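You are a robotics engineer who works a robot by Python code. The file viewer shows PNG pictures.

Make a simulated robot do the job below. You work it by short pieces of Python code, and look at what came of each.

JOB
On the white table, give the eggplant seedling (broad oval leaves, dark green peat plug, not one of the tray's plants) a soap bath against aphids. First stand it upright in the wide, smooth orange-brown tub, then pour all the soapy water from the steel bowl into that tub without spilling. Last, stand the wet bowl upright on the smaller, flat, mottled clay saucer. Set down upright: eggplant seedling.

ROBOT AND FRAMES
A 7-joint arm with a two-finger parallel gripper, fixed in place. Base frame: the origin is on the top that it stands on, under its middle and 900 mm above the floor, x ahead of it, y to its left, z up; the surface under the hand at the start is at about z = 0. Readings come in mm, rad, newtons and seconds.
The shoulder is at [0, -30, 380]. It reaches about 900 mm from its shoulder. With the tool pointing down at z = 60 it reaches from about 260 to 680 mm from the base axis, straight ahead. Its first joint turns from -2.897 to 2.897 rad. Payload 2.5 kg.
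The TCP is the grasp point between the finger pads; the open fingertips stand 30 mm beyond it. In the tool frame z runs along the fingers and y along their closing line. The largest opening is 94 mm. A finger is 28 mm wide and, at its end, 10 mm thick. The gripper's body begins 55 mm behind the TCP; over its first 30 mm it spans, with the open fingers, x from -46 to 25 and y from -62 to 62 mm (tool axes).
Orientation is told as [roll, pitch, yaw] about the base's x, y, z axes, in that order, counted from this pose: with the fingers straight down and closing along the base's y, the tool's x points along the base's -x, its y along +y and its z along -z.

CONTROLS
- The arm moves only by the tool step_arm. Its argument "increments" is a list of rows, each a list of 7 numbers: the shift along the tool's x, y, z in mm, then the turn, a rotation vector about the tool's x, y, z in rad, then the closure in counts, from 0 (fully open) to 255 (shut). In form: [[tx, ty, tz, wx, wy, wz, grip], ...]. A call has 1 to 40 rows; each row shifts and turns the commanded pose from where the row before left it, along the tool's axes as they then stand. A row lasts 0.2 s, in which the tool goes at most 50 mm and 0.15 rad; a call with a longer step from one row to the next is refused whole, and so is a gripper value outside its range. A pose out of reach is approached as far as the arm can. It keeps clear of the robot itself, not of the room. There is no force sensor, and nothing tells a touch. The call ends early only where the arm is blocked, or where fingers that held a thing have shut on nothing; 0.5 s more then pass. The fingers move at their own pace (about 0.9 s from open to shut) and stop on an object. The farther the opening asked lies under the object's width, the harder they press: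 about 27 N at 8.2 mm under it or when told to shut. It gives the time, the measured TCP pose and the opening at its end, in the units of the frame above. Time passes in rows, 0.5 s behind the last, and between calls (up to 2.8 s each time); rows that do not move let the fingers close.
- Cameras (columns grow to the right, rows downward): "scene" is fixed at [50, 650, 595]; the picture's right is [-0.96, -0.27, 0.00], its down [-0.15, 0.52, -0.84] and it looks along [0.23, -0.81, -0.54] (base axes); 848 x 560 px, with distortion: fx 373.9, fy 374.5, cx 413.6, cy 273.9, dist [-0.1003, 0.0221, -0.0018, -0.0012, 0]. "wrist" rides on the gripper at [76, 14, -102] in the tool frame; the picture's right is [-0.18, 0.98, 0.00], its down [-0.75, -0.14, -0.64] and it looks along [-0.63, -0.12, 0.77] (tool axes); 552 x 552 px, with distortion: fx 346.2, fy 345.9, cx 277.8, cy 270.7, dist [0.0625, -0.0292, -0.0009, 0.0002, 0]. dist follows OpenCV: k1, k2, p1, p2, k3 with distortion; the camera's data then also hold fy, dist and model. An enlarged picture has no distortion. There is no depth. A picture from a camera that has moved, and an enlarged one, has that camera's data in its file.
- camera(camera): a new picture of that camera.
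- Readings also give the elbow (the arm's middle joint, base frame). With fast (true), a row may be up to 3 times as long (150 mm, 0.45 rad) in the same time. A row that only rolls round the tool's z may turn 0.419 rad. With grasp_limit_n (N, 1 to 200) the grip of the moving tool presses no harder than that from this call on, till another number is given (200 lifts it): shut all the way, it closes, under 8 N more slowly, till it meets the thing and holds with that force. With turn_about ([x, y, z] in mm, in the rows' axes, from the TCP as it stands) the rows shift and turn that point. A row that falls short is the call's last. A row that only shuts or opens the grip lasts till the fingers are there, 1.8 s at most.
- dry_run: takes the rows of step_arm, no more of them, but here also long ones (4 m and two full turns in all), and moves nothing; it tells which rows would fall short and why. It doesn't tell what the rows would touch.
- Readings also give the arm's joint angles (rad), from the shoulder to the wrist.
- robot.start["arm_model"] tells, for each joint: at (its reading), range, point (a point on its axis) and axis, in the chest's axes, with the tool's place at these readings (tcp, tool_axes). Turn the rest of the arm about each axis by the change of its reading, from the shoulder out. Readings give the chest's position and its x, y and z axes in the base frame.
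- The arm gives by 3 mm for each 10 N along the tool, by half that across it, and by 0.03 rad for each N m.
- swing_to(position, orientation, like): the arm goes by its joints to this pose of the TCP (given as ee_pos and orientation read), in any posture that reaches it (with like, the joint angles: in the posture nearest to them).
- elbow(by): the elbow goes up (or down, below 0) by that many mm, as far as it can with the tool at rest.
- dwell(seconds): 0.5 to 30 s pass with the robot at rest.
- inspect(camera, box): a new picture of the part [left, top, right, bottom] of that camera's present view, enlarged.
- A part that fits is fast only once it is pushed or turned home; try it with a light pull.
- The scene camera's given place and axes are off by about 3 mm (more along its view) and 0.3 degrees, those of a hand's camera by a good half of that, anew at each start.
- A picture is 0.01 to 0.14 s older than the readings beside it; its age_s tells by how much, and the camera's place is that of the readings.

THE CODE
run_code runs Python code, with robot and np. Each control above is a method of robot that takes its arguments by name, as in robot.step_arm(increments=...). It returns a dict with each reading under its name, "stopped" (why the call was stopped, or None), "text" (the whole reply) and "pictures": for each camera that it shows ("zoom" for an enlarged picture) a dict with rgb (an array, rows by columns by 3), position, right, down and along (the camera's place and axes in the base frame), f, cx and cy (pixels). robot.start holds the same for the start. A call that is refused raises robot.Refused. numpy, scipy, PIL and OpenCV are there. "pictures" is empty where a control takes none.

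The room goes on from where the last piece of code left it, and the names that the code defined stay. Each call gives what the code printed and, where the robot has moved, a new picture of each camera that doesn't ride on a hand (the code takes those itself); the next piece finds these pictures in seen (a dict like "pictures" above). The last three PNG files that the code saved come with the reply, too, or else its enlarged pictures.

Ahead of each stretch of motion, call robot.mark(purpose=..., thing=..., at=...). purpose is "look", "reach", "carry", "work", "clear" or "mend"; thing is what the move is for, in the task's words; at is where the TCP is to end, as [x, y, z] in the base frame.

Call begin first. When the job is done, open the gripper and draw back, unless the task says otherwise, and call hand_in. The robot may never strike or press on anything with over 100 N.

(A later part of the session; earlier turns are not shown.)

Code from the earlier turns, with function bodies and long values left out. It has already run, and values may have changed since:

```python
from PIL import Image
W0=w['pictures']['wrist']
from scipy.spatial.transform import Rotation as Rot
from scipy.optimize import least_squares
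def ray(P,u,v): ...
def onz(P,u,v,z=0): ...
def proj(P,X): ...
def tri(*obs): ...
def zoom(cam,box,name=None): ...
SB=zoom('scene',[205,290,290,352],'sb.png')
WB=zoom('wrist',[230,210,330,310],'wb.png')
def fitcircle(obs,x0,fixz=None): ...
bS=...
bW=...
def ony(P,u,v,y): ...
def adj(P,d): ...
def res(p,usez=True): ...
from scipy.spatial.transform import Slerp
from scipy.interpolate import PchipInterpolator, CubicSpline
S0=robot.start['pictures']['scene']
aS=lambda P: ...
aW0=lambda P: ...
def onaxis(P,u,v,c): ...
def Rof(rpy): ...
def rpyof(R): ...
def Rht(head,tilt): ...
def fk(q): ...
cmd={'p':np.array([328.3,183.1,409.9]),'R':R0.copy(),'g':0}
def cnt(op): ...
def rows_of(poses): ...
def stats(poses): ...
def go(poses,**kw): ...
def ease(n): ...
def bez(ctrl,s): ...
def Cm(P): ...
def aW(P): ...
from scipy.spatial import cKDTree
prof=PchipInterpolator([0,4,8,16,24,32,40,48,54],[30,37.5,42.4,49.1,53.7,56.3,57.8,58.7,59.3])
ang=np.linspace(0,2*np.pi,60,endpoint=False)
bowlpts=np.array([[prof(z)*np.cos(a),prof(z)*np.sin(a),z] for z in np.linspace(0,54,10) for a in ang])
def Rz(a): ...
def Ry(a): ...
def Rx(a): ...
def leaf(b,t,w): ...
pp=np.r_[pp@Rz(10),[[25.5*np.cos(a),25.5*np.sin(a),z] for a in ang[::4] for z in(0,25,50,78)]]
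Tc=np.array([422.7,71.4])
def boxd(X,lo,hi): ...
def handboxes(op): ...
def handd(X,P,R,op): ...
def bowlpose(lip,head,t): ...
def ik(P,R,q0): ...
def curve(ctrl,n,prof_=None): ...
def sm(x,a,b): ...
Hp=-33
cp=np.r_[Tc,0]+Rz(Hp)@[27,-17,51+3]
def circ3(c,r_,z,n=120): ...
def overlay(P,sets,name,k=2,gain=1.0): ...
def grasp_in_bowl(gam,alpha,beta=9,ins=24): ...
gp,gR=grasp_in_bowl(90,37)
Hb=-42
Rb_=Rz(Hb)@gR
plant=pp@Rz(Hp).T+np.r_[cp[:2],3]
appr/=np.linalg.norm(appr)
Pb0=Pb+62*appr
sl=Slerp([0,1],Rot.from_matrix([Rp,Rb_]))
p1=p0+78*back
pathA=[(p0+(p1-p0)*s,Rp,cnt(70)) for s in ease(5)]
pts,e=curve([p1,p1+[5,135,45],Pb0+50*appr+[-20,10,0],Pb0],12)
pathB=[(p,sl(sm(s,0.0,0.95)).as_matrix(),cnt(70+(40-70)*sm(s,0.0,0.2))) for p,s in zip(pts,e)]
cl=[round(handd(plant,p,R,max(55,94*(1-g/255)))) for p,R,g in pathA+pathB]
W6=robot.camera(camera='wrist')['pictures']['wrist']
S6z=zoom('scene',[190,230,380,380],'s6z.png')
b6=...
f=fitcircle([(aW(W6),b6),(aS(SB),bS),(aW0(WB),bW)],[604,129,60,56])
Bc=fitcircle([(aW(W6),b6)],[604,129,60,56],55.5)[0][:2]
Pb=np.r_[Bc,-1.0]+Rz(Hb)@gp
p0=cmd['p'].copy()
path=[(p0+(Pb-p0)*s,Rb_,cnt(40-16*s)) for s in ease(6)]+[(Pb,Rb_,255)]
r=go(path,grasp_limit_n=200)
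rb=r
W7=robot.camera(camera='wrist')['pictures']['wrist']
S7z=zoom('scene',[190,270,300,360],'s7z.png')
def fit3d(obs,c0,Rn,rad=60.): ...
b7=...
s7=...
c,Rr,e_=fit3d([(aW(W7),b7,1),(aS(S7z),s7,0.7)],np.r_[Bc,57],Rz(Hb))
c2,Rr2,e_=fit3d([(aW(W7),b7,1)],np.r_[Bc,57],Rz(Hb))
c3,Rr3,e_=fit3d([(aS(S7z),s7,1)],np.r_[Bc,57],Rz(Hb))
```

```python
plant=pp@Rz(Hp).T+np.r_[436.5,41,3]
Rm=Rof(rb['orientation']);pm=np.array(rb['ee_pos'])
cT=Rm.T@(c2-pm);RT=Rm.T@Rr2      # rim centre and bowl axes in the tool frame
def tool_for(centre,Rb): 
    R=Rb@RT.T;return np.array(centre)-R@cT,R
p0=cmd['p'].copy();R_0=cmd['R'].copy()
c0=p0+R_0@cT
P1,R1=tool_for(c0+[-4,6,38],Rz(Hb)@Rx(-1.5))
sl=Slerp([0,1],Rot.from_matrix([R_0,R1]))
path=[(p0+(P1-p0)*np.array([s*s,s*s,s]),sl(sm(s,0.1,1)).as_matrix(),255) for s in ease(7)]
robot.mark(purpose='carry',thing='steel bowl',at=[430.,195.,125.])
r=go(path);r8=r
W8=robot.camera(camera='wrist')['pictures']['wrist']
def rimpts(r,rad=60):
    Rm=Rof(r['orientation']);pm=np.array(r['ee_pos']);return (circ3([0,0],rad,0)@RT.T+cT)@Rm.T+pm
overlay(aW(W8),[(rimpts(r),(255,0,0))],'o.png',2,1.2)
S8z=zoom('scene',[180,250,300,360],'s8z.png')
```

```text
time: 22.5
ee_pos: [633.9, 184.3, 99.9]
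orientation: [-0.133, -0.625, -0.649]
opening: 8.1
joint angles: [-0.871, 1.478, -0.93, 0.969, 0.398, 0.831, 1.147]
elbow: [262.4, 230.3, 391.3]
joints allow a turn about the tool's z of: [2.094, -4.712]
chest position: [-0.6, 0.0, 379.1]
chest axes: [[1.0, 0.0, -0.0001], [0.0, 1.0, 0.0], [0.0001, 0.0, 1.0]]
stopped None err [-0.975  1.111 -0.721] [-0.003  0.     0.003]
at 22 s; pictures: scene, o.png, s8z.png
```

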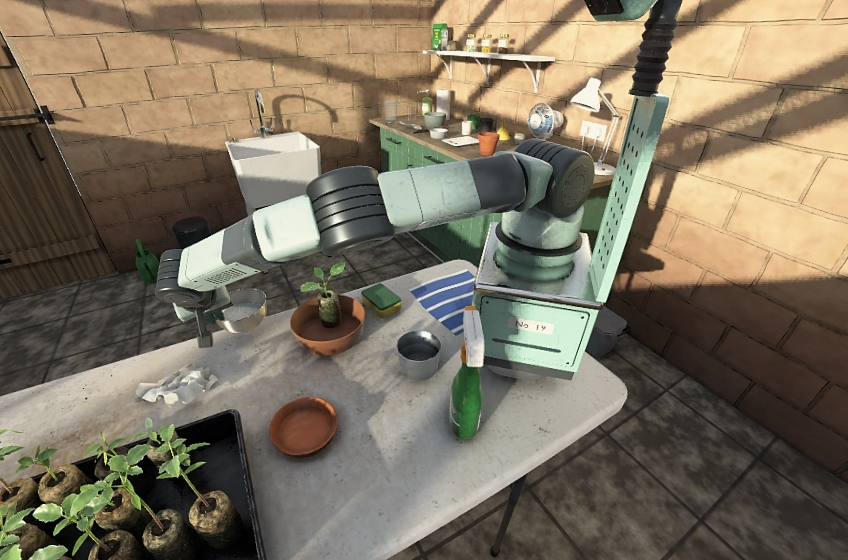

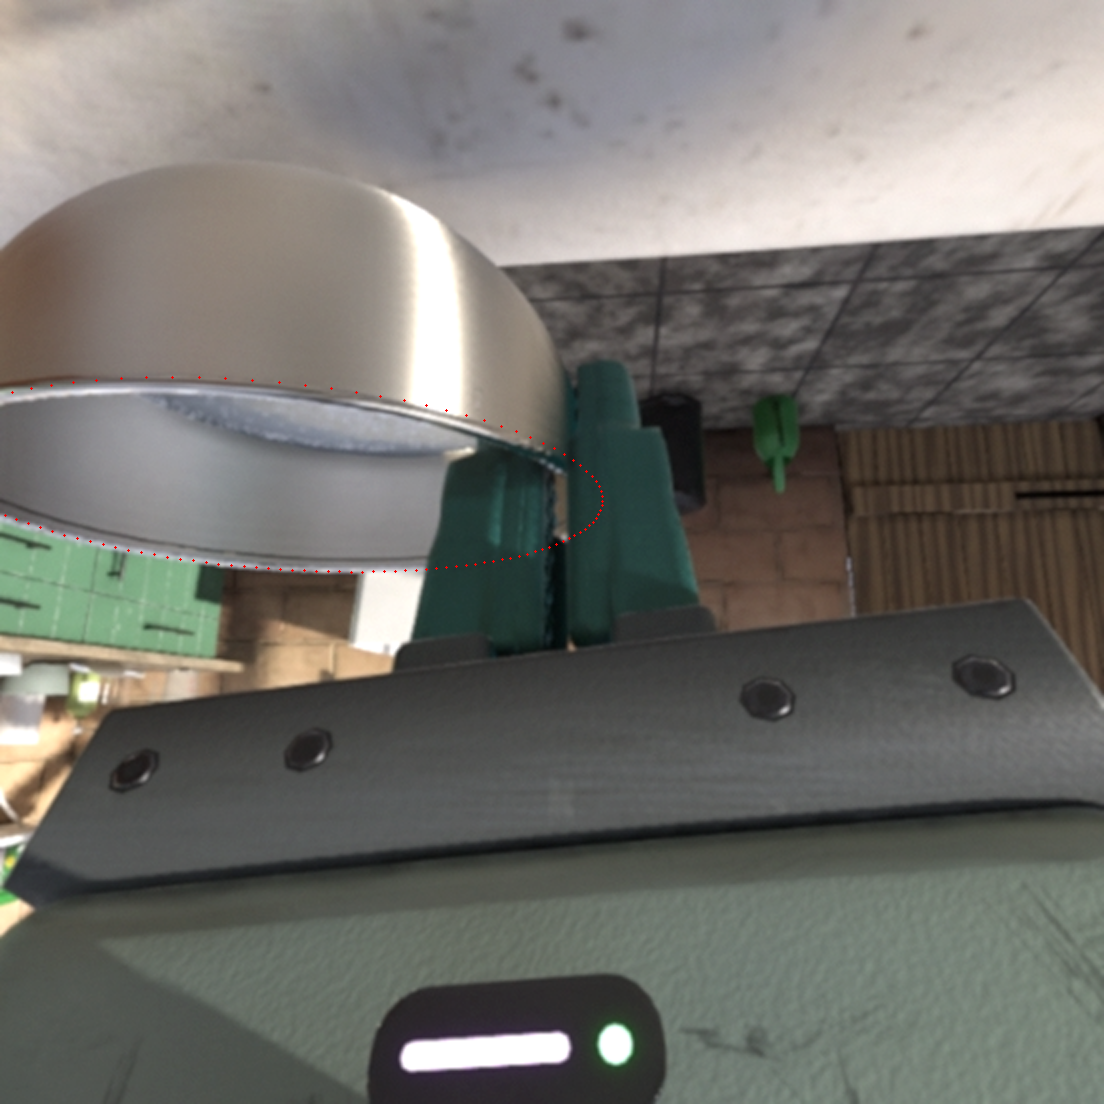

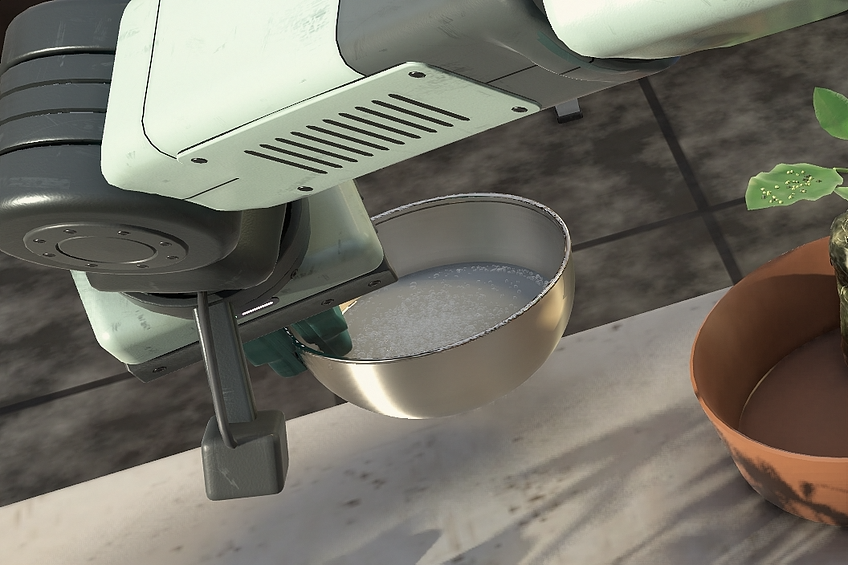

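```python
Rm=Rof(r8['orientation']);pm=np.array(r8['ee_pos'])
print('rim max y',(circ3([0,0],60,0)@RT.T+cT)[:,1].max())
b8=np.array([(2,394),(60,385),(130,382),(200,383),(280,389),(360,400),(440,416),(500,434),(2,518),(60,537),(130,554),(200,565),(280,572),(360,573),(420,571)])/2-.5
s8=[(380,213),(430,198),(480,193),(525,198),(558,215),(571,245),(563,277),(535,308),(490,337),(430,357),(380,364),(340,363)]
def fit_in_hand(P,pts,Rm,pm,rad=59.7):
    a=np.linspace(0,2*np.pi,1500);C=np.c_[rad*np.cos(a),rad*np.sin(a),0*a]
    def res(p):
        R=RT@Rot.from_rotvec([p[3],p[4],0]).as_matrix();Xt=C@R.T+p[:3];X=Xt@Rm.T+pm;r=[(Xt[:,1].max()-4.3)*1.0]
        for u,v in pts:
            o,d=ray(P,u,v);Y=X-o;Y=Y-np.outer(Y@d,d);i=min(np.argmin((Y**2).sum(1)),len(a)-2)
            n=np.cross(d,Y[i+1]-Y[i]);r.append(Y[i]@n/np.linalg.norm(n))
        return np.array(r)
    s=least_squares(res,np.r_[cT,0,0],x_scale=[1,1,1,.02,.02])
    return s.x[:3],RT@Rot.from_rotvec([s.x[3],s.x[4],0]).as_matrix(),np.sqrt(np.mean(s.fun**2))
cT2,RT2,e_=fit_in_hand(aW(W8),b8,Rm,pm);print(cT,cT2,e_,'normal now',Rz(Hb).T@Rm@RT2[:,2],'centre',pm+Rm@cT2)
c3,Rr3,e_=fit3d([(aS(S8z),s8,1)],pm+Rm@cT2,Rz(Hb),59.7);print(c3,Rz(Hb).T@Rr3[:,2],e_)
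cT,RT=cT2,RT2
bp=bowlpts*[1,1,55.5/54]-[0,0,55.5]
bp=np.r_[bp,circ3([0,0],15,-55.5,20)]
bdense=np.array([[prof(z)*np.cos(a),prof(z)*np.sin(a),z*55.5/54-55.5] for z in np.linspace(0,54,28) for a in np.linspace(0,2*np.pi,120)]+[[q*np.cos(a),q*np.sin(a),-55.5] for q in range(0,30,4) for a in np.linspace(0,2*np.pi,40)])
BT=cKDTree(bdense);tubrim=circ3(Tc,84,50,240)
def pourpose(H,t,u,v,z):
    Rb=Rz(H)@Ry(t);lip=np.r_[Tc,0]+Rz(H)@[u,v,z];return lip-Rb@[59.7,0,0],Rb
def clear(c,Rb):
    P,R=tool_for(c,Rb)
    return [int(BT.query((X-c)@Rb)[0].min()) for X in(tubrim,plant)]+[int(handd(plant,P,R,8)),int(handd(tubrim,P,R,8))]
for H in(-30,-40,-50,-60,-70):
    print('H',H)
    for v in(10,22):
        print(' v',v,[(t,clear(*pourpose(H,t,u,v,z))) for t,u,z in[(25,-30,96),(45,-32,80),(65,-36,70),(85,-40,72),(100,-44,78)]])
```

```text
rim max y 7.56447835828601
[ -1.518 -52.245  11.546] [ -1.915 -55.198  12.18 ] 0.12491403970897923 normal now [-0.007  0.029  1.   ] centre [603.31  136.806  97.166]
[600.445 139.462  95.556] [-0.014  0.012  1.   ] 0.21241270570249096
H -30
 v 10 [(25, [8, 38, 85, 52]), (45, [9, 37, 61, 50]), (65, [14, 40, 31, 51]), (85, [27, 42, 17, 60]), (100, [39, 44, 7, 69])]
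 v 22 [(25, [8, 42, 89, 53]), (45, [8, 40, 65, 51]), (65, [13, 42, 36, 51]), (85, [26, 43, 18, 60]), (100, [37, 45, 8, 68])]
H -40
 v 10 [(25, [8, 40, 80, 52]), (45, [9, 39, 58, 50]), (65, [14, 43, 29, 51]), (85, [27, 45, 18, 60]), (100, [39, 47, 10, 69])]
 v 22 [(25, [8, 43, 83, 53]), (45, [8, 41, 61, 51]), (65, [13, 44, 33, 51]), (85, [26, 45, 18, 60]), (100, [37, 47, 10, 68])]
H -50
 v 10 [(25, [8, 41, 75, 52]), (45, [9, 40, 55, 50]), (65, [14, 44, 29, 51]), (85, [27, 47, 17, 60]), (100, [39, 44, 6, 69])]
 v 22 [(25, [8, 43, 78, 53]), (45, [8, 42, 58, 51]), (65, [13, 46, 32, 51]), (85, [26, 47, 19, 60]), (100, [37, 49, 14, 68])]
H -60
 v 10 [(25, [8, 41, 69, 52]), (45, [9, 40, 53, 50]), (65, [14, 45, 30, 51]), (85, [27, 48, 13, 60]), (100, [39, 38, 2, 69])]
 v 22 [(25, [8, 43, 72, 53]), (45, [8, 42, 55, 51]), (65, [13, 46, 32, 51]), (85, [26, 48, 19, 60]), (100, [37, 46, 7, 68])]
H -70
 v 10 [(25, [8, 41, 63, 52]), (45, [9, 40, 48, 50]), (65, [14, 45, 28, 51]), (85, [27, 44, 8, 60]), (100, [39, 33, 2, 69])]
 v 22 [(25, [8, 43, 66, 53]), (45, [8, 41, 53, 51]), (65, [13, 45, 31, 51]), (85, [26, 48, 17, 60]), (100, [37, 42, 3, 68])]
at 22 s; pictures: none, as the robot has not moved
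```

```python
H=-46
c0=cmd['p']+cmd['R']@cT;Rb0=cmd['R']@RT
c1,Rb1=pourpose(H,16,-32,12,104)
pts,e=curve([c0,c0+[-45,70,28],c1+[45,85,6],c1],18)
sl=Slerp([0,1],Rot.from_matrix([Rb0,Rz(H)]))
path=[];cl=[]
for c,s,k in zip(pts,e,np.arange(1,19)/18):
    Rb=sl(sm(s,0,0.7)).as_matrix()@Ry(16*sm(k,0.55,1.0))
    path.append((*tool_for(c,Rb),255));cl.append(clear(c,Rb));print(c.round(0),cl[-1])
print(stats(path));cl=np.array(cl)
assert cl[:,0].min()>=7 and cl[:,1:].min()>=20
robot.mark(purpose='carry',thing='steel bowl',at=[float(x) for x in path[-1][0]])
r=go(path)
W9=robot.camera(camera='wrist')['pictures']['wrist']
overlay(aW(W9),[(rimpts(r),(255,0,0)),(circ3(Tc,85,49.5),(0,255,0)),(plant,(255,255,0))],'o.png',2,1.2)
S9z=zoom('scene',[230,240,410,390],'s9z.png')
```

```text
[603. 138.  99.] [56, 93, 127, 124]
[599. 143. 101.] [56, 90, 128, 126]
[592. 151. 104.] [54, 87, 129, 129]
[582. 161. 107.] [51, 82, 131, 131]
[568. 171. 111.] [48, 75, 132, 133]
[551. 180. 115.] [43, 68, 132, 128]
[532. 188. 118.] [38, 60, 132, 121]
[511. 194. 120.] [33, 54, 130, 114]
[488. 198. 122.] [28, 49, 130, 106]
[465. 198. 123.] [24, 46, 128, 98]
[443. 196. 123.] [21, 43, 120, 89]
[422. 190. 123.] [18, 42, 111, 81]
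[405. 181. 123.] [15, 42, 103, 72]
[391. 171. 122.] [13, 42, 96, 65]
[381. 161. 122.] [11, 43, 90, 59]
[374. 152. 121.] [10, 44, 86, 55]
[370. 146. 121.] [9, 44, 83, 53]
[369. 144. 120.] [9, 45, 82, 52]
(18, np.float64(22.6), np.float64(0.051))
time: 26.3
ee_pos: [404.9, 187.6, 125.3]
orientation: [-0.081, -0.344, -0.75]
opening: 8.1
joint angles: [-1.211, 1.009, -0.757, 1.899, 0.576, 0.515, 0.969]
elbow: [139.2, 265.3, 552.1]
joints allow a turn about the tool's z of: [2.443, -5.411]
chest position: [-0.6, 0.0, 379.1]
chest axes: [[1.0, 0.0, 0.0], [0.0, 1.0, 0.0], [0.0, 0.0, 1.0]]
stopped None err [ 0.671 -0.366 -1.843] [-0.003 -0.     0.001]
at 27 s; pictures: scene, o.png, s9z.png
```

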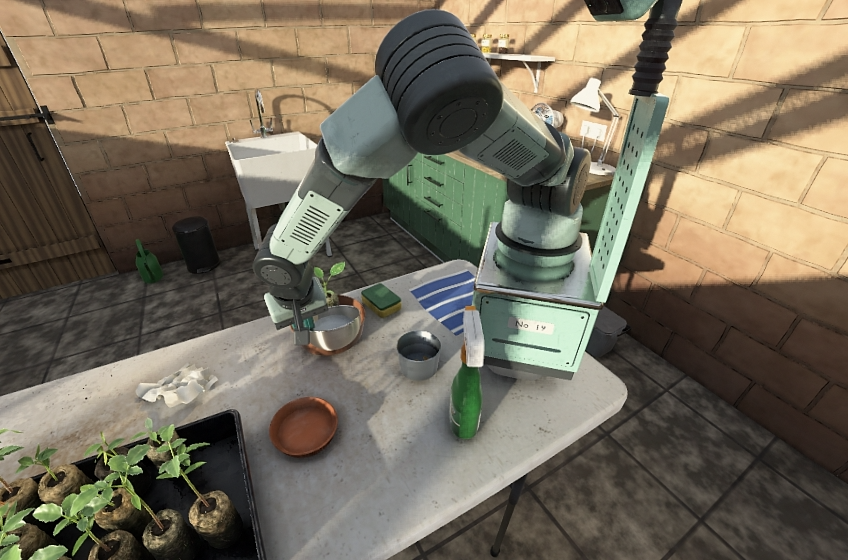

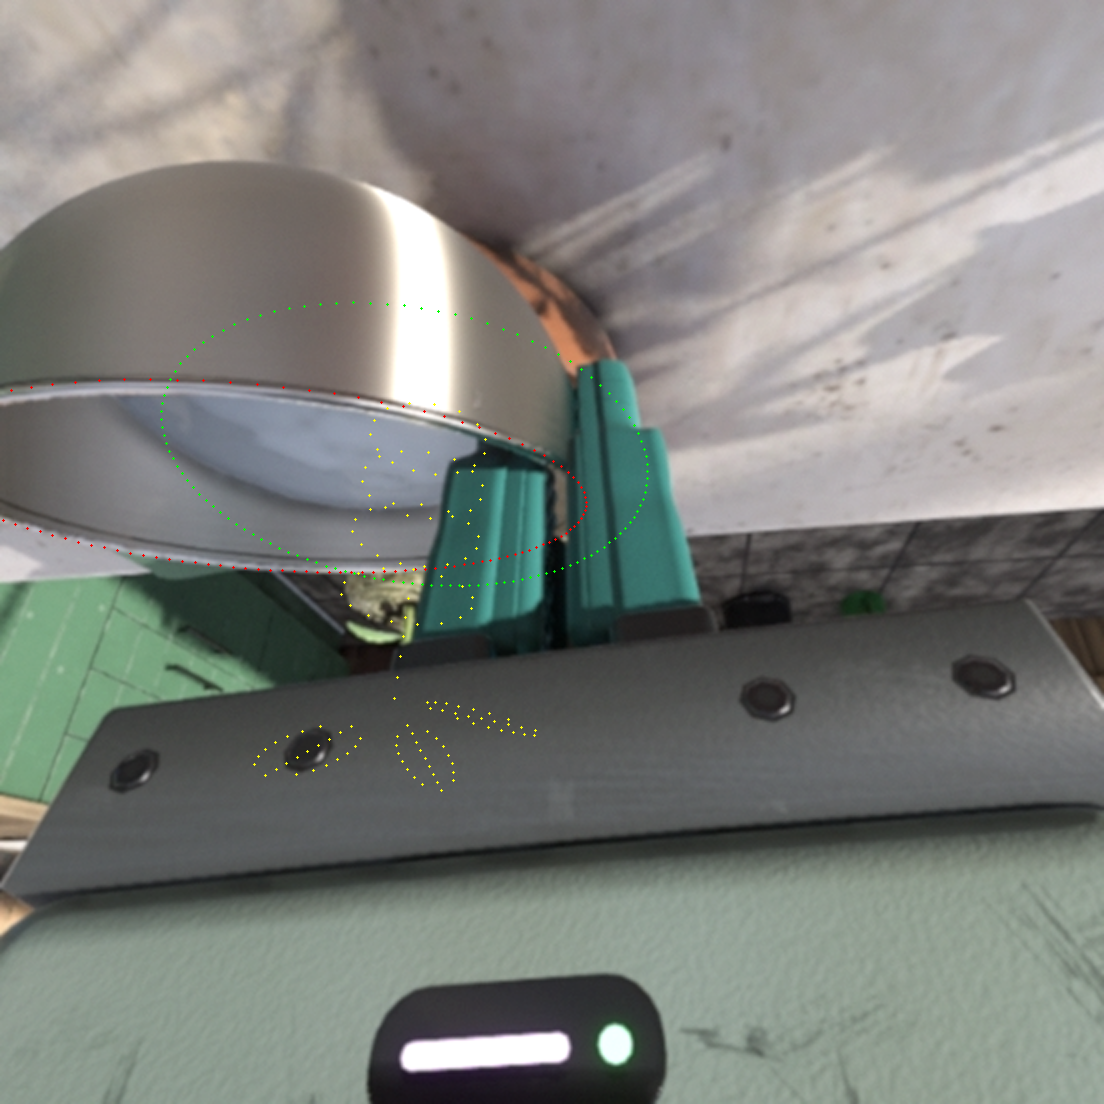

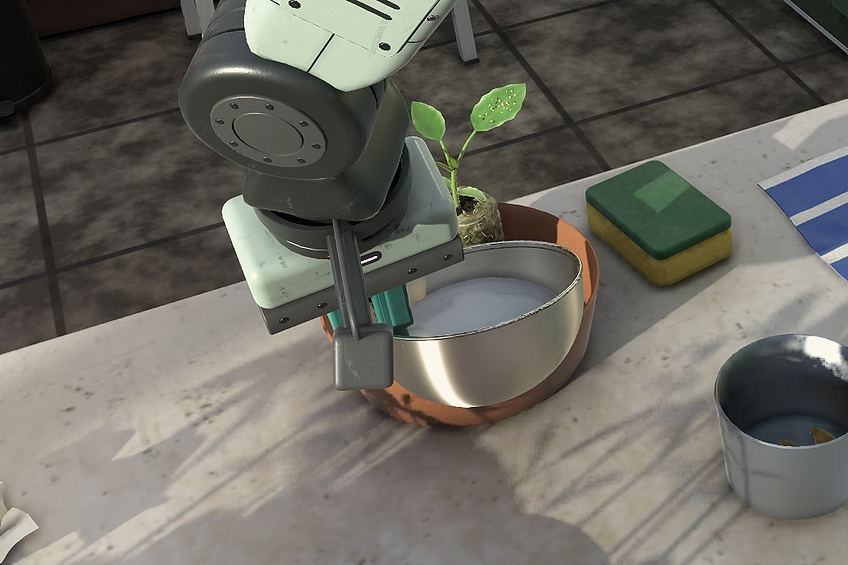

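```python
TT=[16,25,35,45,55,65,78,90,102]
fu=PchipInterpolator(TT,[-32,-30,-30,-31,-33,-35,-38,-42,-45])
fv=PchipInterpolator(TT,[12,12,12,12,13,14,17,20,22])
fz=PchipInterpolator(TT,[104,96.5,88.5,81,75,71,72,78,86])
def pp_at(t): return pourpose(H,t,float(fu(t)),float(fv(t)),float(fz(t)))
ft=PchipInterpolator([-.2,0,0.4,1.0,1.6,4.8,6.6,7.6,8.0,8.2],[16,16,18.5,26,31,50,65,76,78,78])
ts=ft(np.arange(1,41)*0.2)
path=[(*tool_for(*pp_at(t)),255) for t in ts]
cl=np.array([clear(*pp_at(t)) for t in list(ts)+[85,90,95,102]]);print(ts.round(1),cl.min(0),cl[-5:],stats(path))
d=robot.dry_run(increments=rows_of(path[::2]+[(*tool_for(*pp_at(t)),255) for t in(85,95,102)]))['text'];print(d)
assert 'every row' in d
robot.mark(purpose='work',thing='pour the soapy water from the steel bowl into the tub',at=[float(x) for x in tool_for(*pp_at(102))[0]])
r=go(path)
W10=robot.camera(camera='wrist')['pictures']['wrist']
overlay(aW(W10),[(rimpts(r),(255,0,0))],'o.png',2,1.2)
S10z=zoom('scene',[230,240,410,390],'s10z.png')
```

```text
[16.8 18.5 20.7 23.5 26.  27.9 29.5 31.  32.4 33.7 35.  36.2 37.3 38.4
 39.5 40.6 41.6 42.7 43.8 44.9 46.1 47.3 48.6 50.  51.4 52.9 54.5 56.1
 57.8 59.5 61.3 63.1 65.  67.2 69.6 72.1 74.3 76.  77.3 78. ] [ 9 39 17 51] [[23 45 24 58]
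 [29 47 22 63]
 [34 48 20 67]
 [39 49 18 71]
 [45 51 17 77]] (40, np.float64(2.6), np.float64(0.049))
every row is in reach
time: 35.8
ee_pos: [441.9, 155.9, 141.0]
orientation: [-0.011, 0.742, -0.733]
opening: 7.5
joint angles: [-0.323, 1.058, -0.236, 1.471, 0.773, 1.311, 0.401]
elbow: [323.7, 64.5, 529.5]
joints allow a turn about the tool's z of: [2.793, -4.712]
chest position: [-0.6, 0.0, 379.1]
chest axes: [[1.0, 0.0, 0.0], [0.0, 1.0, 0.0], [0.0, 0.0, 1.0]]
stopped None err [ 0.211 -0.472  1.025] [ 0.006 -0.001 -0.   ]
at 36 s; pictures: scene, o.png, s10z.png
```

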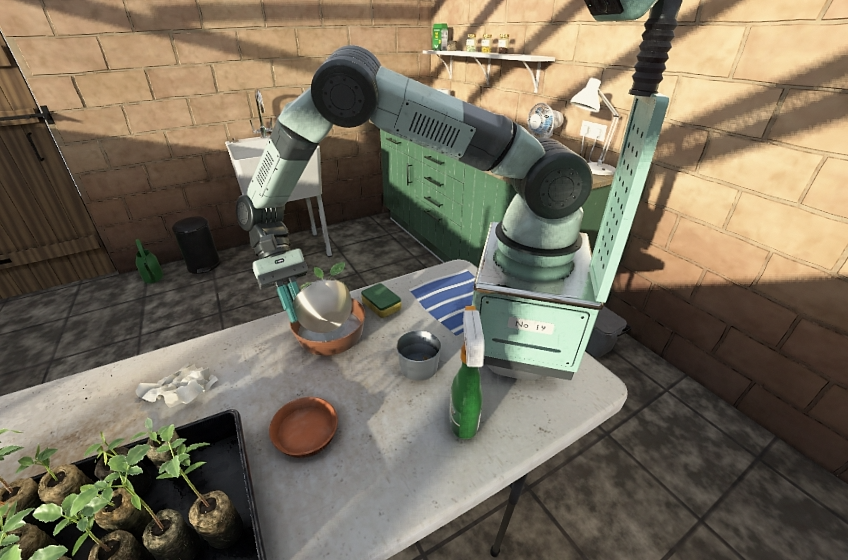

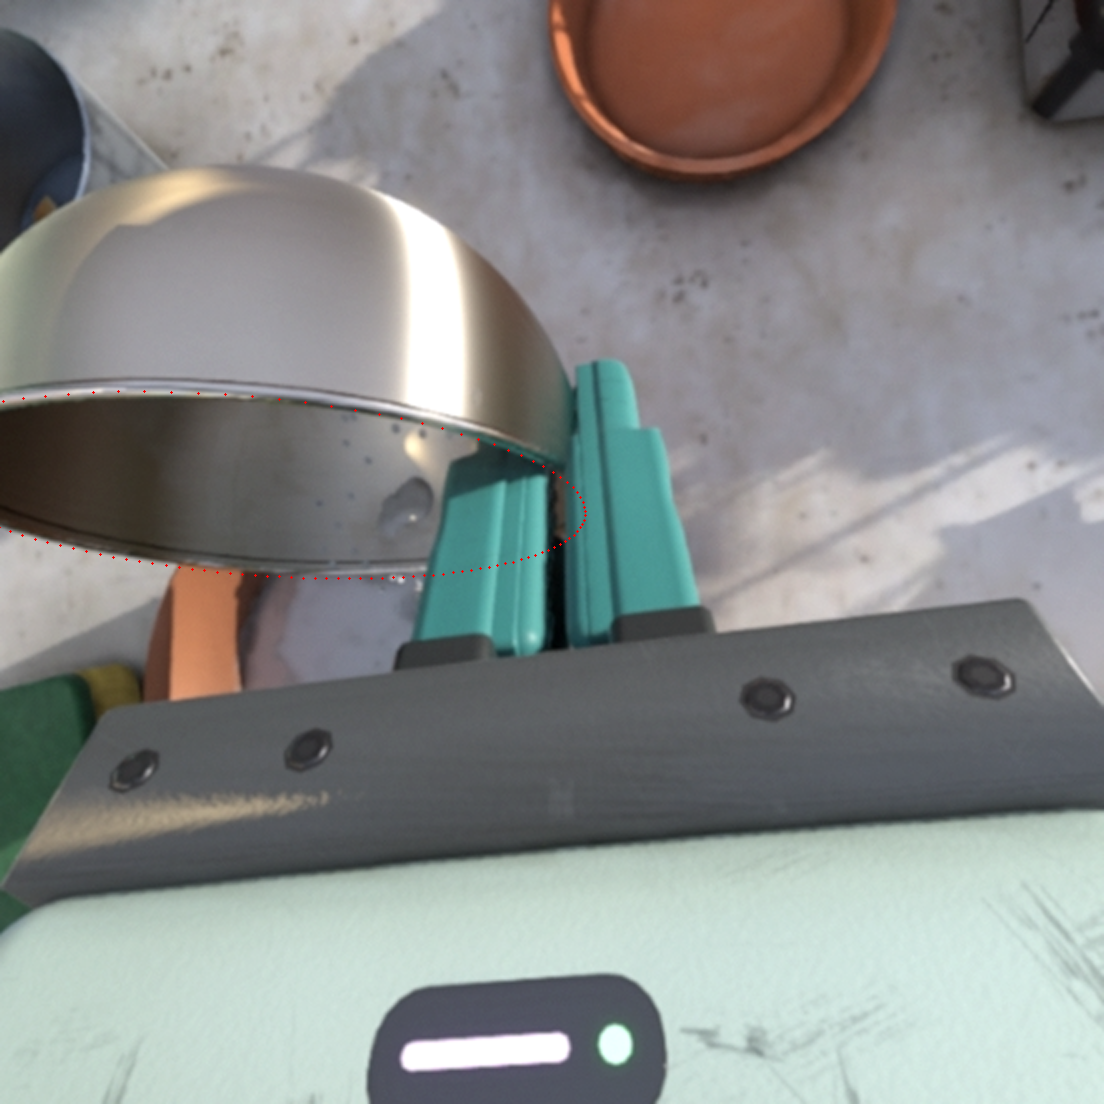

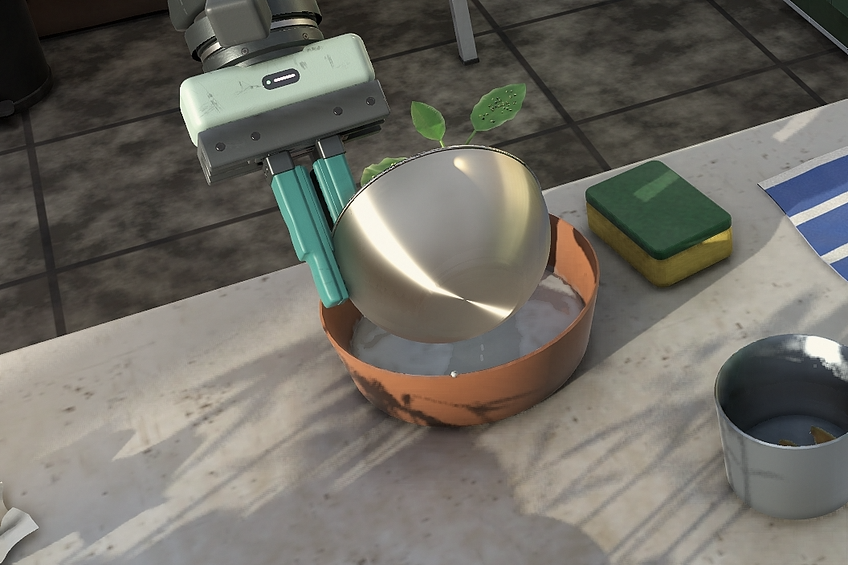

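```python
ts=78+(104-78)*ease(9)
path=[(*tool_for(*pp_at(t)),255) for t in ts];path+= [path[-1]]*5
print(clear(*pp_at(104)),stats(path))
robot.mark(purpose='work',thing='pour the soapy water from the steel bowl into the tub',at=[float(x) for x in path[-1][0]])
r=go(path)
W11=robot.camera(camera='wrist')['pictures']['wrist']
W11z=zoom('wrist',[0,110,290,400],'w11z.png')
S11z=zoom('scene',[230,240,410,390],'s11z.png')
overlay(aW(W10),[(circ3([348.6,324],60,20),(255,0,0)),(circ3([348.6,324],48.3,4.7),(0,255,0))],'o.png',2,1.2)
```

```text
[46, 51, 17, 78] (14, np.float64(4.6), np.float64(0.075))
time: 39.4
ee_pos: [462.1, 142.4, 153.2]
orientation: [0.055, 1.192, -0.674]
opening: 7.4
joint angles: [-0.127, 1.292, -0.099, 1.124, 0.82, 1.763, 0.447]
elbow: [359.4, 9.1, 447.3]
joints allow a turn about the tool's z of: [2.618, -4.538]
chest position: [-0.6, 0.0, 379.1]
chest axes: [[1.0, 0.0, 0.0], [0.0, 1.0, 0.0], [0.0, 0.0, 1.0]]
stopped None err [ 0.389 -0.772  0.227] [-0.001  0.002  0.002]
at 39 s; pictures: scene, w11z.png, s11z.png, o.png
```

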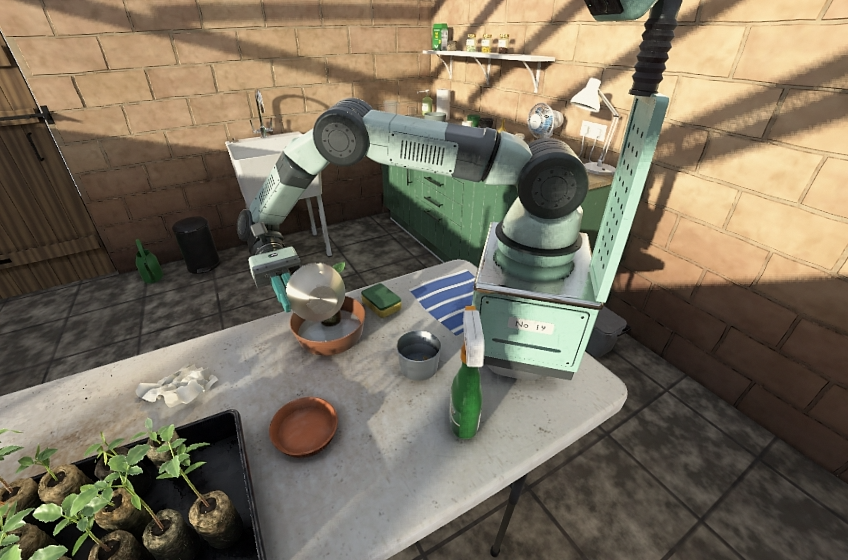

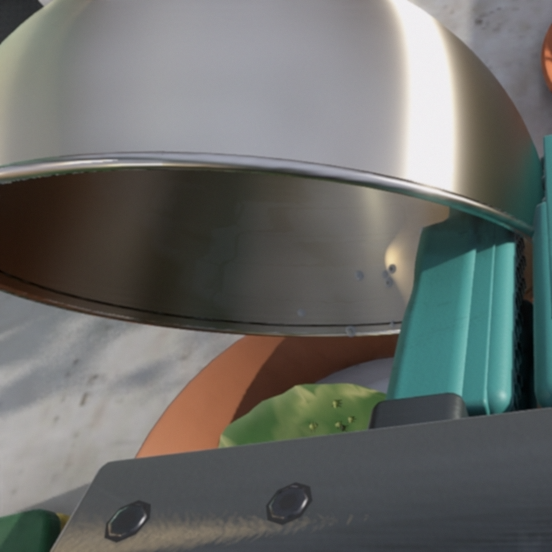

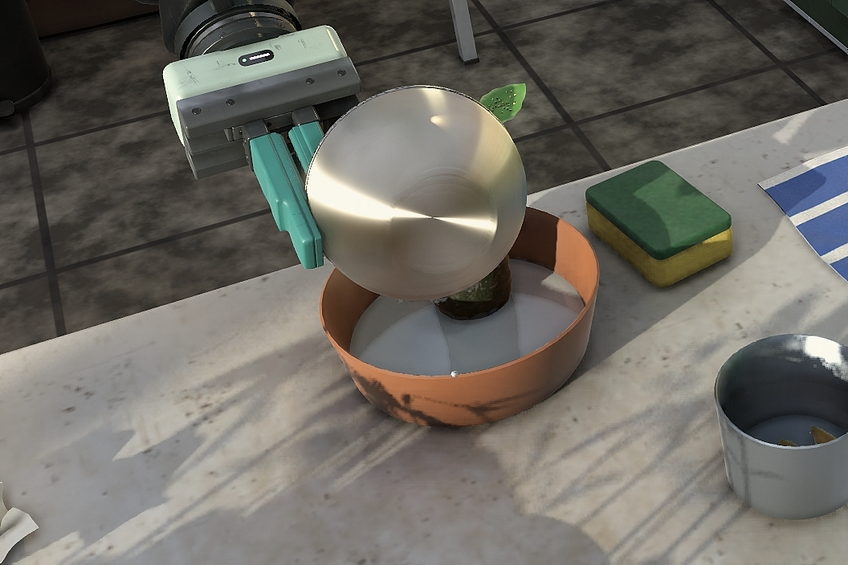

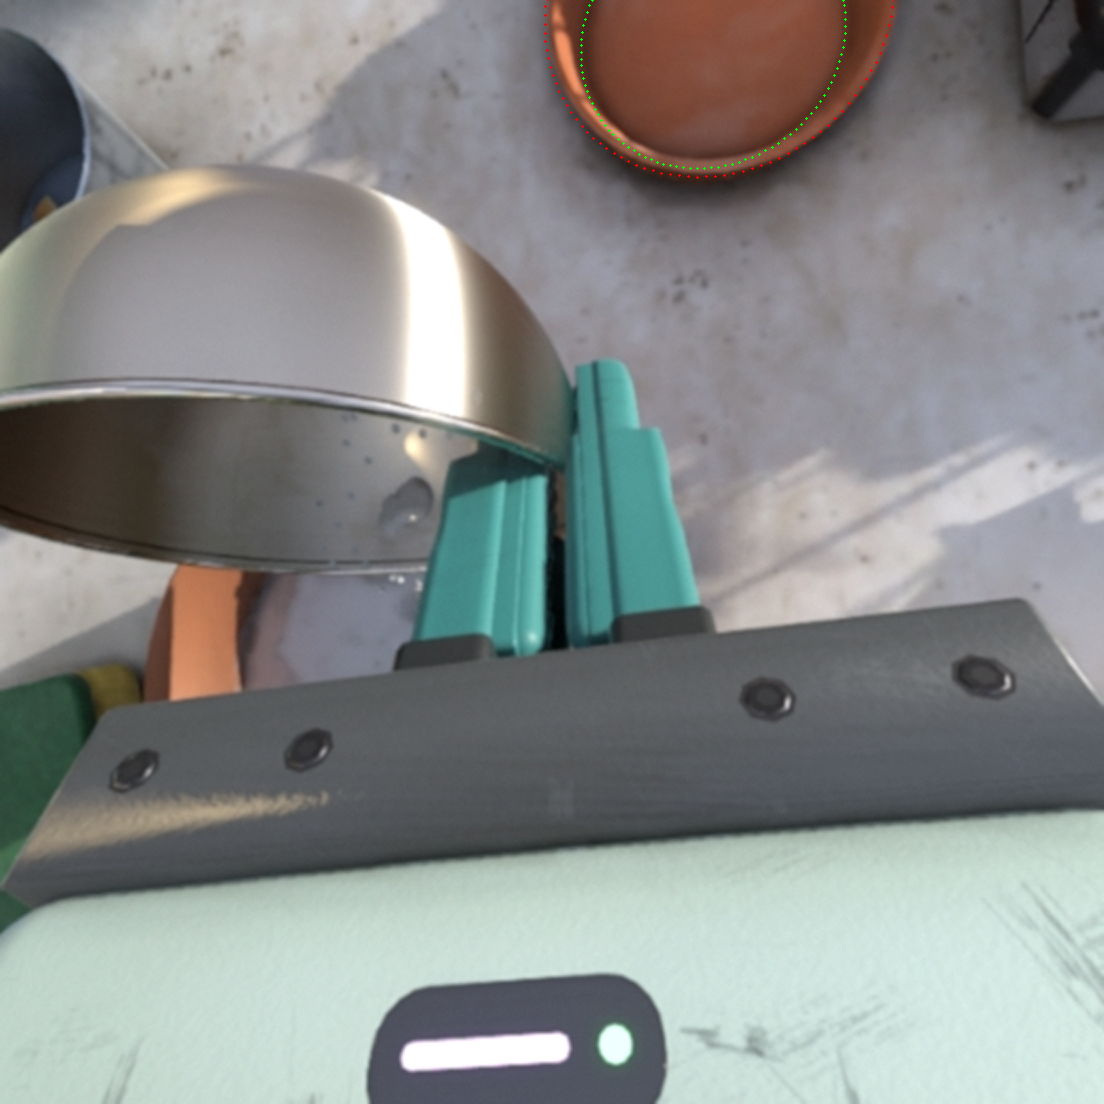

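```python
ST2=zoom('scene',[60,400,300,560],'tray.png')
for uv in[(210,503),(165,522),(118,497),(165,445),(110,463),(60,478)]: print('plug top',onz(aS(S0),*uv,75))
print('plug tri',tri((aS(S0),165,445),(aW0(W0),505,178)))
lv=[]
for uv in[(208,444),(205,464),(175,428),(150,420),(165,470),(185,455)]:
    L=[onz(aS(S0),*uv,z) for z in(110,140,170,200)];lv+=L;print(uv,np.round(L).tolist())
lv=np.array(lv)
a=onz(aS(S0),238,411,52);b=onz(aS(S0),265,556,52);print(a,b)
tray=np.array([a+(b-a)*s for s in np.linspace(0,1.3,60)])
spray=np.array([[85+35*np.cos(t),238+35*np.sin(t),z] for t in ang[::5] for z in range(0,280,15)])
Sc=np.array([349.3,323.0])
for Hs in(-46,-35,-25,-15,-5):
    P,R=tool_for(np.r_[Sc,60.5],Rz(Hs))
    q,e_=ik(P,R,np.array([-1.4,1.2,-0.8,1.5,.55,.7,1.0]))
    print(Hs,P.round(0),[int(handd(X,P,R,30)) for X in(lv,tray,spray,circ3(Sc,58,21))],q,round(e_,1),fk(q)[2][3].round(0))
```

```text
plug top [380.588 506.876  75.   ]
plug top [421.017 547.25   75.   ]
plug top [509.862 543.557  75.   ]
plug top [508.199 457.253  75.   ]
plug top [565.993 509.48   75.   ]
plug top [617.009 552.019  75.   ]
plug tri (array([511.294, 455.744,  70.953]), [0.4, 0.4])
(208, 444) [[418.0, 448.0, 110.0], [395.0, 461.0, 140.0], [372.0, 473.0, 170.0], [350.0, 486.0, 200.0]]
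(205, 464) [[401.0, 475.0, 110.0], [379.0, 486.0, 140.0], [358.0, 497.0, 170.0], [336.0, 507.0, 200.0]]
(175, 428) [[485.0, 443.0, 110.0], [458.0, 455.0, 140.0], [431.0, 468.0, 170.0], [404.0, 481.0, 200.0]]
(150, 420) [[533.0, 444.0, 110.0], [504.0, 457.0, 140.0], [474.0, 470.0, 170.0], [444.0, 483.0, 200.0]]
(165, 470) [[448.0, 500.0, 110.0], [423.0, 510.0, 140.0], [399.0, 519.0, 170.0], [374.0, 528.0, 200.0]]
(185, 455) [[438.0, 473.0, 110.0], [414.0, 484.0, 140.0], [390.0, 495.0, 170.0], [366.0, 506.0, 200.0]]
[454.986 354.008  52.   ] [282.689 533.92   52.   ]
-46 [383. 368.  65.] [4, 13, 219, 14] [-1.505  1.487 -0.965  1.268  0.525  0.958  1.543] 0.0 [ 55. 333. 389.]
-35 [374. 374.  65.] [18, 16, 201, 14] [-1.572  1.455 -0.949  1.386  0.529  0.795  1.389] 0.0 [ 30. 336. 400.]
-25 [365. 377.  65.] [27, 17, 180, 14] [-1.621  1.417 -0.921  1.495  0.535  0.635  1.242] 0.0 [ 11. 336. 413.]
-15 [355. 379.  65.] [44, 20, 147, 14] [-1.649  1.366 -0.872  1.603  0.534  0.462  1.091] 0.0 [ -0. 334. 430.]
-5 [345. 379.  65.] [62, 25, 114, 14] [-1.648  1.299 -0.796  1.708  0.504  0.277  0.95 ] 0.0 [ -1. 330. 453.]
at 39 s; pictures: tray.png
```

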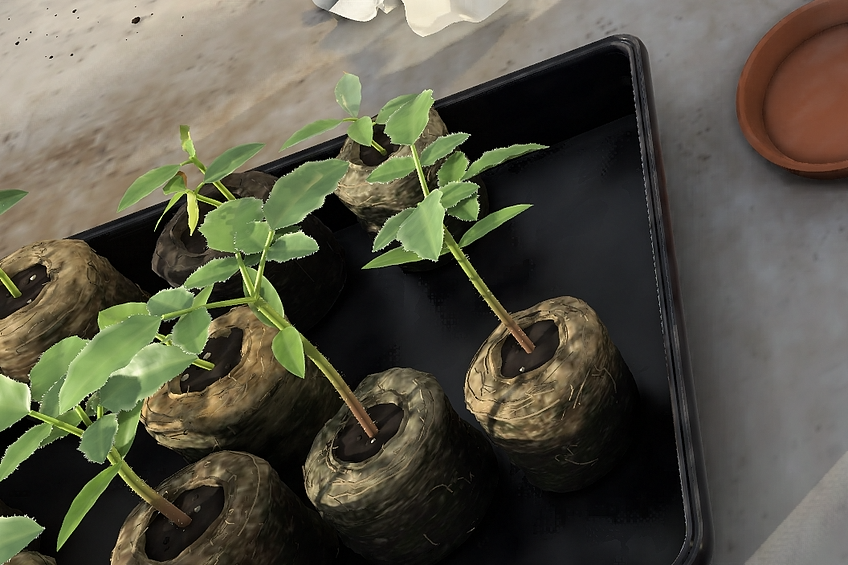

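```python
for z in (150,180,210): print('board foot',onz(aS(S0),597,298,z),onz(aS(S0),591,262,z))
Hs=-18
N=26;k=np.arange(1,N+1)/N
tt=104*(1-sm(k,0,0.76))
ss=sm(k,0.33,1.0)
cA=pourpose(H,0,-34,12,121)[0];cB=np.r_[Sc,60.5+24]
pts,_=curve([cA,cA+[-12,60,8],cB+[0,-5,50],cB],N,prof_=ss)
fz2=PchipInterpolator([0,16,35,55,78,104],[121,110,97,88,85,float(fz(104))])
fu2=PchipInterpolator([0,55,104],[-34,-37,float(fu(104))]);fv2=PchipInterpolator([0,55,104],[12,15,float(fv(104))])
path=[];cl=[]
for t,s,p in zip(tt,ss,pts):
    c,_=pourpose(H,t,float(fu2(t)),float(fv2(t)),float(fz2(t)));c=c+p-cA
    Rb=Rz(H+(Hs-H)*sm(s,0,0.8))@Ry(t)
    P,R=tool_for(c,Rb);path.append((P,R,255))
    cl.append(clear(c,Rb)+[int(handd(X,P,R,8)) for X in(lv,tray,spray)]+[int(BT.query((circ3(Sc,57,21)-c)@Rb)[0].min())]);print(round(t),c.round(0),cl[-1])
print(stats(path));print(robot.dry_run(increments=rows_of(path+[(*tool_for(np.r_[Sc,60.5],Rz(Hs)),255)]))['text'])
```

```text
board foot [-139.471  -17.201  150.   ] [-143.263 -163.06   150.   ]
board foot [-126.397   28.04   180.   ] [-129.932 -107.914  180.   ]
board foot [-113.323   73.282  210.   ] [-116.601  -52.769  210.   ]
103 [417. 109. 145.] [46, 51, 17, 78, 273, 200, 318, 145]
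101 [415. 110. 146.] [45, 51, 19, 77, 272, 199, 316, 144]
98 [413. 112. 146.] [44, 50, 21, 77, 270, 198, 312, 142]
93 [409. 114. 145.] [42, 50, 25, 75, 268, 196, 308, 139]
87 [406. 117. 145.] [40, 49, 30, 74, 265, 194, 304, 136]
81 [401. 120. 144.] [37, 48, 33, 72, 262, 191, 299, 132]
74 [396. 123. 143.] [33, 47, 38, 70, 258, 186, 294, 127]
67 [391. 127. 141.] [30, 47, 44, 68, 255, 182, 285, 123]
59 [386. 131. 138.] [26, 47, 52, 65, 246, 177, 263, 118]
51 [381. 139. 136.] [23, 50, 63, 64, 230, 171, 243, 110]
43 [376. 148. 135.] [21, 56, 78, 65, 207, 163, 225, 102]
36 [371. 160. 134.] [22, 63, 95, 69, 181, 153, 210, 92]
28 [366. 174. 133.] [26, 68, 111, 76, 158, 143, 197, 82]
21 [362. 189. 132.] [32, 75, 127, 86, 140, 132, 184, 72]
15 [359. 205. 131.] [40, 86, 144, 99, 127, 121, 173, 63]
10 [357. 222. 130.] [50, 98, 162, 113, 117, 110, 155, 56]
6 [355. 238. 128.] [61, 112, 181, 129, 102, 101, 141, 51]
2 [353. 255. 125.] [72, 127, 199, 146, 90, 92, 133, 48]
0 [352. 271. 122.] [84, 142, 218, 161, 78, 82, 130, 45]
0 [351. 286. 119.] [96, 156, 234, 175, 65, 73, 133, 42]
0 [350. 300. 113.] [106, 169, 247, 187, 53, 63, 140, 37]
0 [350. 311. 107.] [114, 180, 256, 196, 42, 53, 147, 33]
0 [349. 318.  99.] [119, 188, 261, 201, 35, 45, 153, 30]
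0 [349. 322.  91.] [121, 193, 264, 203, 33, 39, 155, 26]
0 [349. 323.  86.] [122, 196, 265, 204, 32, 35, 156, 23]
0 [349. 323.  84.] [121, 196, 265, 204, 32, 34, 157, 21]
(26, np.float64(20.0), np.float64(0.137))
every row is in reach
at 39 s; pictures: scene
```

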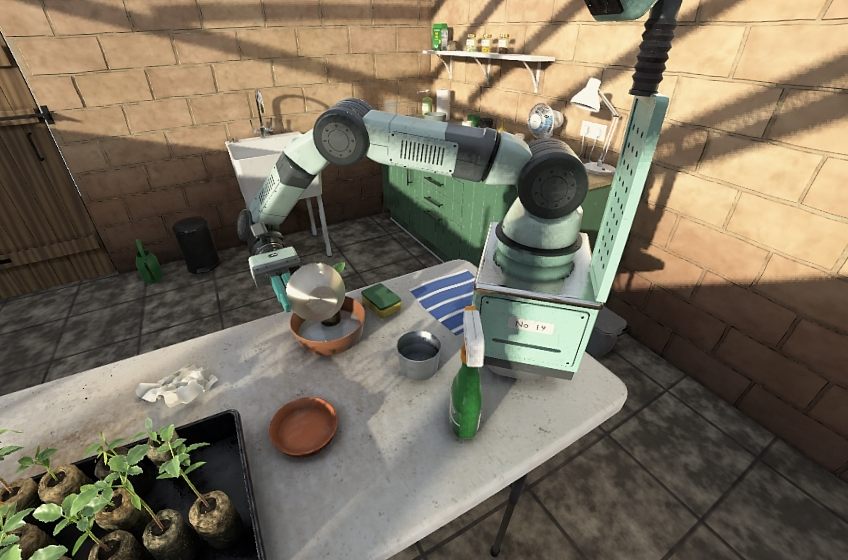

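```python
Ps,Rs=tool_for(np.r_[Sc,60.5],Rz(Hs))
robot.mark(purpose='carry',thing='steel bowl',at=[float(x) for x in Ps])
r=go(path);r12=r
W12=robot.camera(camera='wrist')['pictures']['wrist']
overlay(aW(W12),[(rimpts(r),(255,0,0)),(circ3(Sc,60,20),(0,255,255)),(circ3(Sc,48.3,5),(0,255,0))],'o.png',2,1.2)
S12z=zoom('scene',[220,340,400,480],'s12z.png')
```

```text
time: 44.9
ee_pos: [358.0, 379.9, 90.4]
orientation: [-0.095, -0.621, -0.255]
opening: 7.4
joint angles: [-1.625, 1.299, -0.85, 1.6, 0.396, 0.508, 1.211]
elbow: [8.6, 329.7, 452.1]
joints allow a turn about the tool's z of: [2.269, -5.236]
chest position: [-0.6, 0.0, 379.1]
chest axes: [[1.0, 0.0, 0.0], [0.0, 1.0, 0.0], [0.0, 0.0, 1.0]]
stopped None err [-0.086  1.203  1.483] [ 0.001 -0.001  0.   ]
at 45 s; pictures: scene, o.png, s12z.png
```

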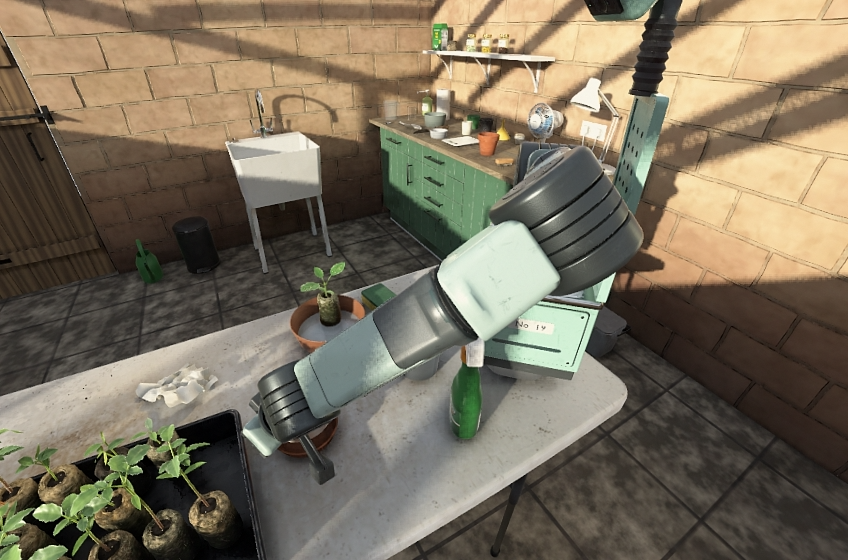

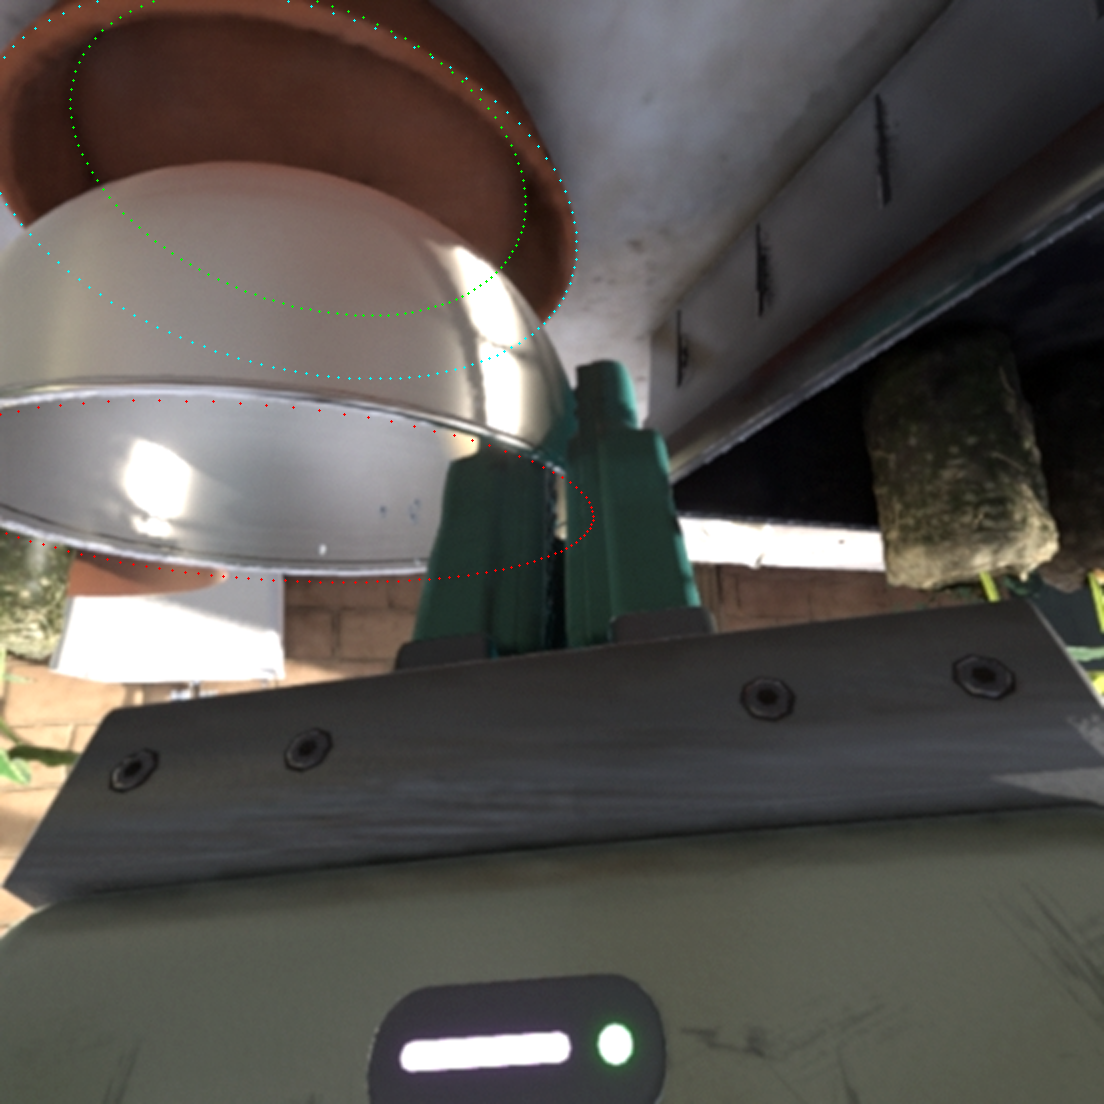

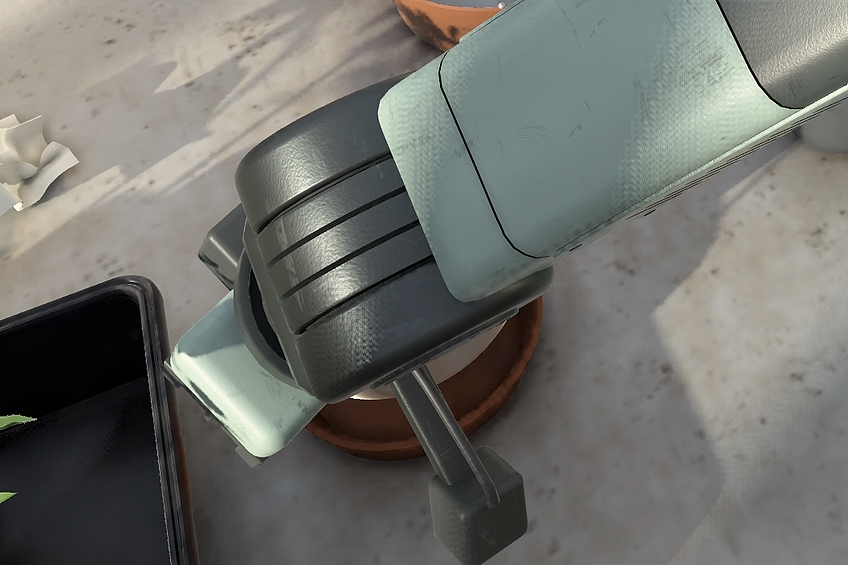

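```python
p0=cmd['p'].copy();Pe=Ps+[-0.5,-0.5,-0.7]
robot.mark(purpose='carry',thing='steel bowl',at=[float(x) for x in Pe])
r=go([(p0+(Pe-p0)*s,Rs,255) for s in ease(6)])
assert r['stopped'] is None
W13=robot.camera(camera='wrist')['pictures']['wrist'];Image.fromarray(W13['rgb']).save('w13.png')
robot.mark(purpose='clear',thing='steel bowl',at=[float(x) for x in Pe])
r=go([(Pe,Rs,cnt(32))])
W14=robot.camera(camera='wrist')['pictures']['wrist'];Image.fromarray(W14['rgb']).save('w14.png')
```

```text
time: 46.3
ee_pos: [358.8, 377.6, 67.6]
orientation: [-0.097, -0.624, -0.252]
opening: 7.4
joint angles: [-1.616, 1.346, -0.834, 1.574, 0.407, 0.492, 1.229]
elbow: [11.7, 332.8, 439.1]
joints allow a turn about the tool's z of: [2.269, -5.411]
chest position: [-0.6, 0.0, 379.1]
chest axes: [[1.0, 0.0, 0.0001], [0.0, 1.0, 0.0001], [-0.0001, -0.0001, 1.0]]
stopped None err [ 1.214 -0.597  3.383] [-0.001 -0.003  0.002]
time: 47.1
ee_pos: [357.8, 378.2, 65.1]
orientation: [-0.097, -0.624, -0.25]
opening: 31.1
joint angles: [-1.614, 1.349, -0.833, 1.574, 0.408, 0.489, 1.23]
elbow: [11.3, 329.1, 436.6]
joints allow a turn about the tool's z of: [2.269, -5.411]
chest position: [-0.6, 0.0, 379.1]
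chest axes: [[1.0, 0.0, 0.0], [0.0, 1.0, 0.0], [0.0, 0.0, 1.0]]
stopped None err [0.214 0.003 0.883] [-0.001 -0.003  0.004]
at 47 s; pictures: scene, w13.png, w14.png
```

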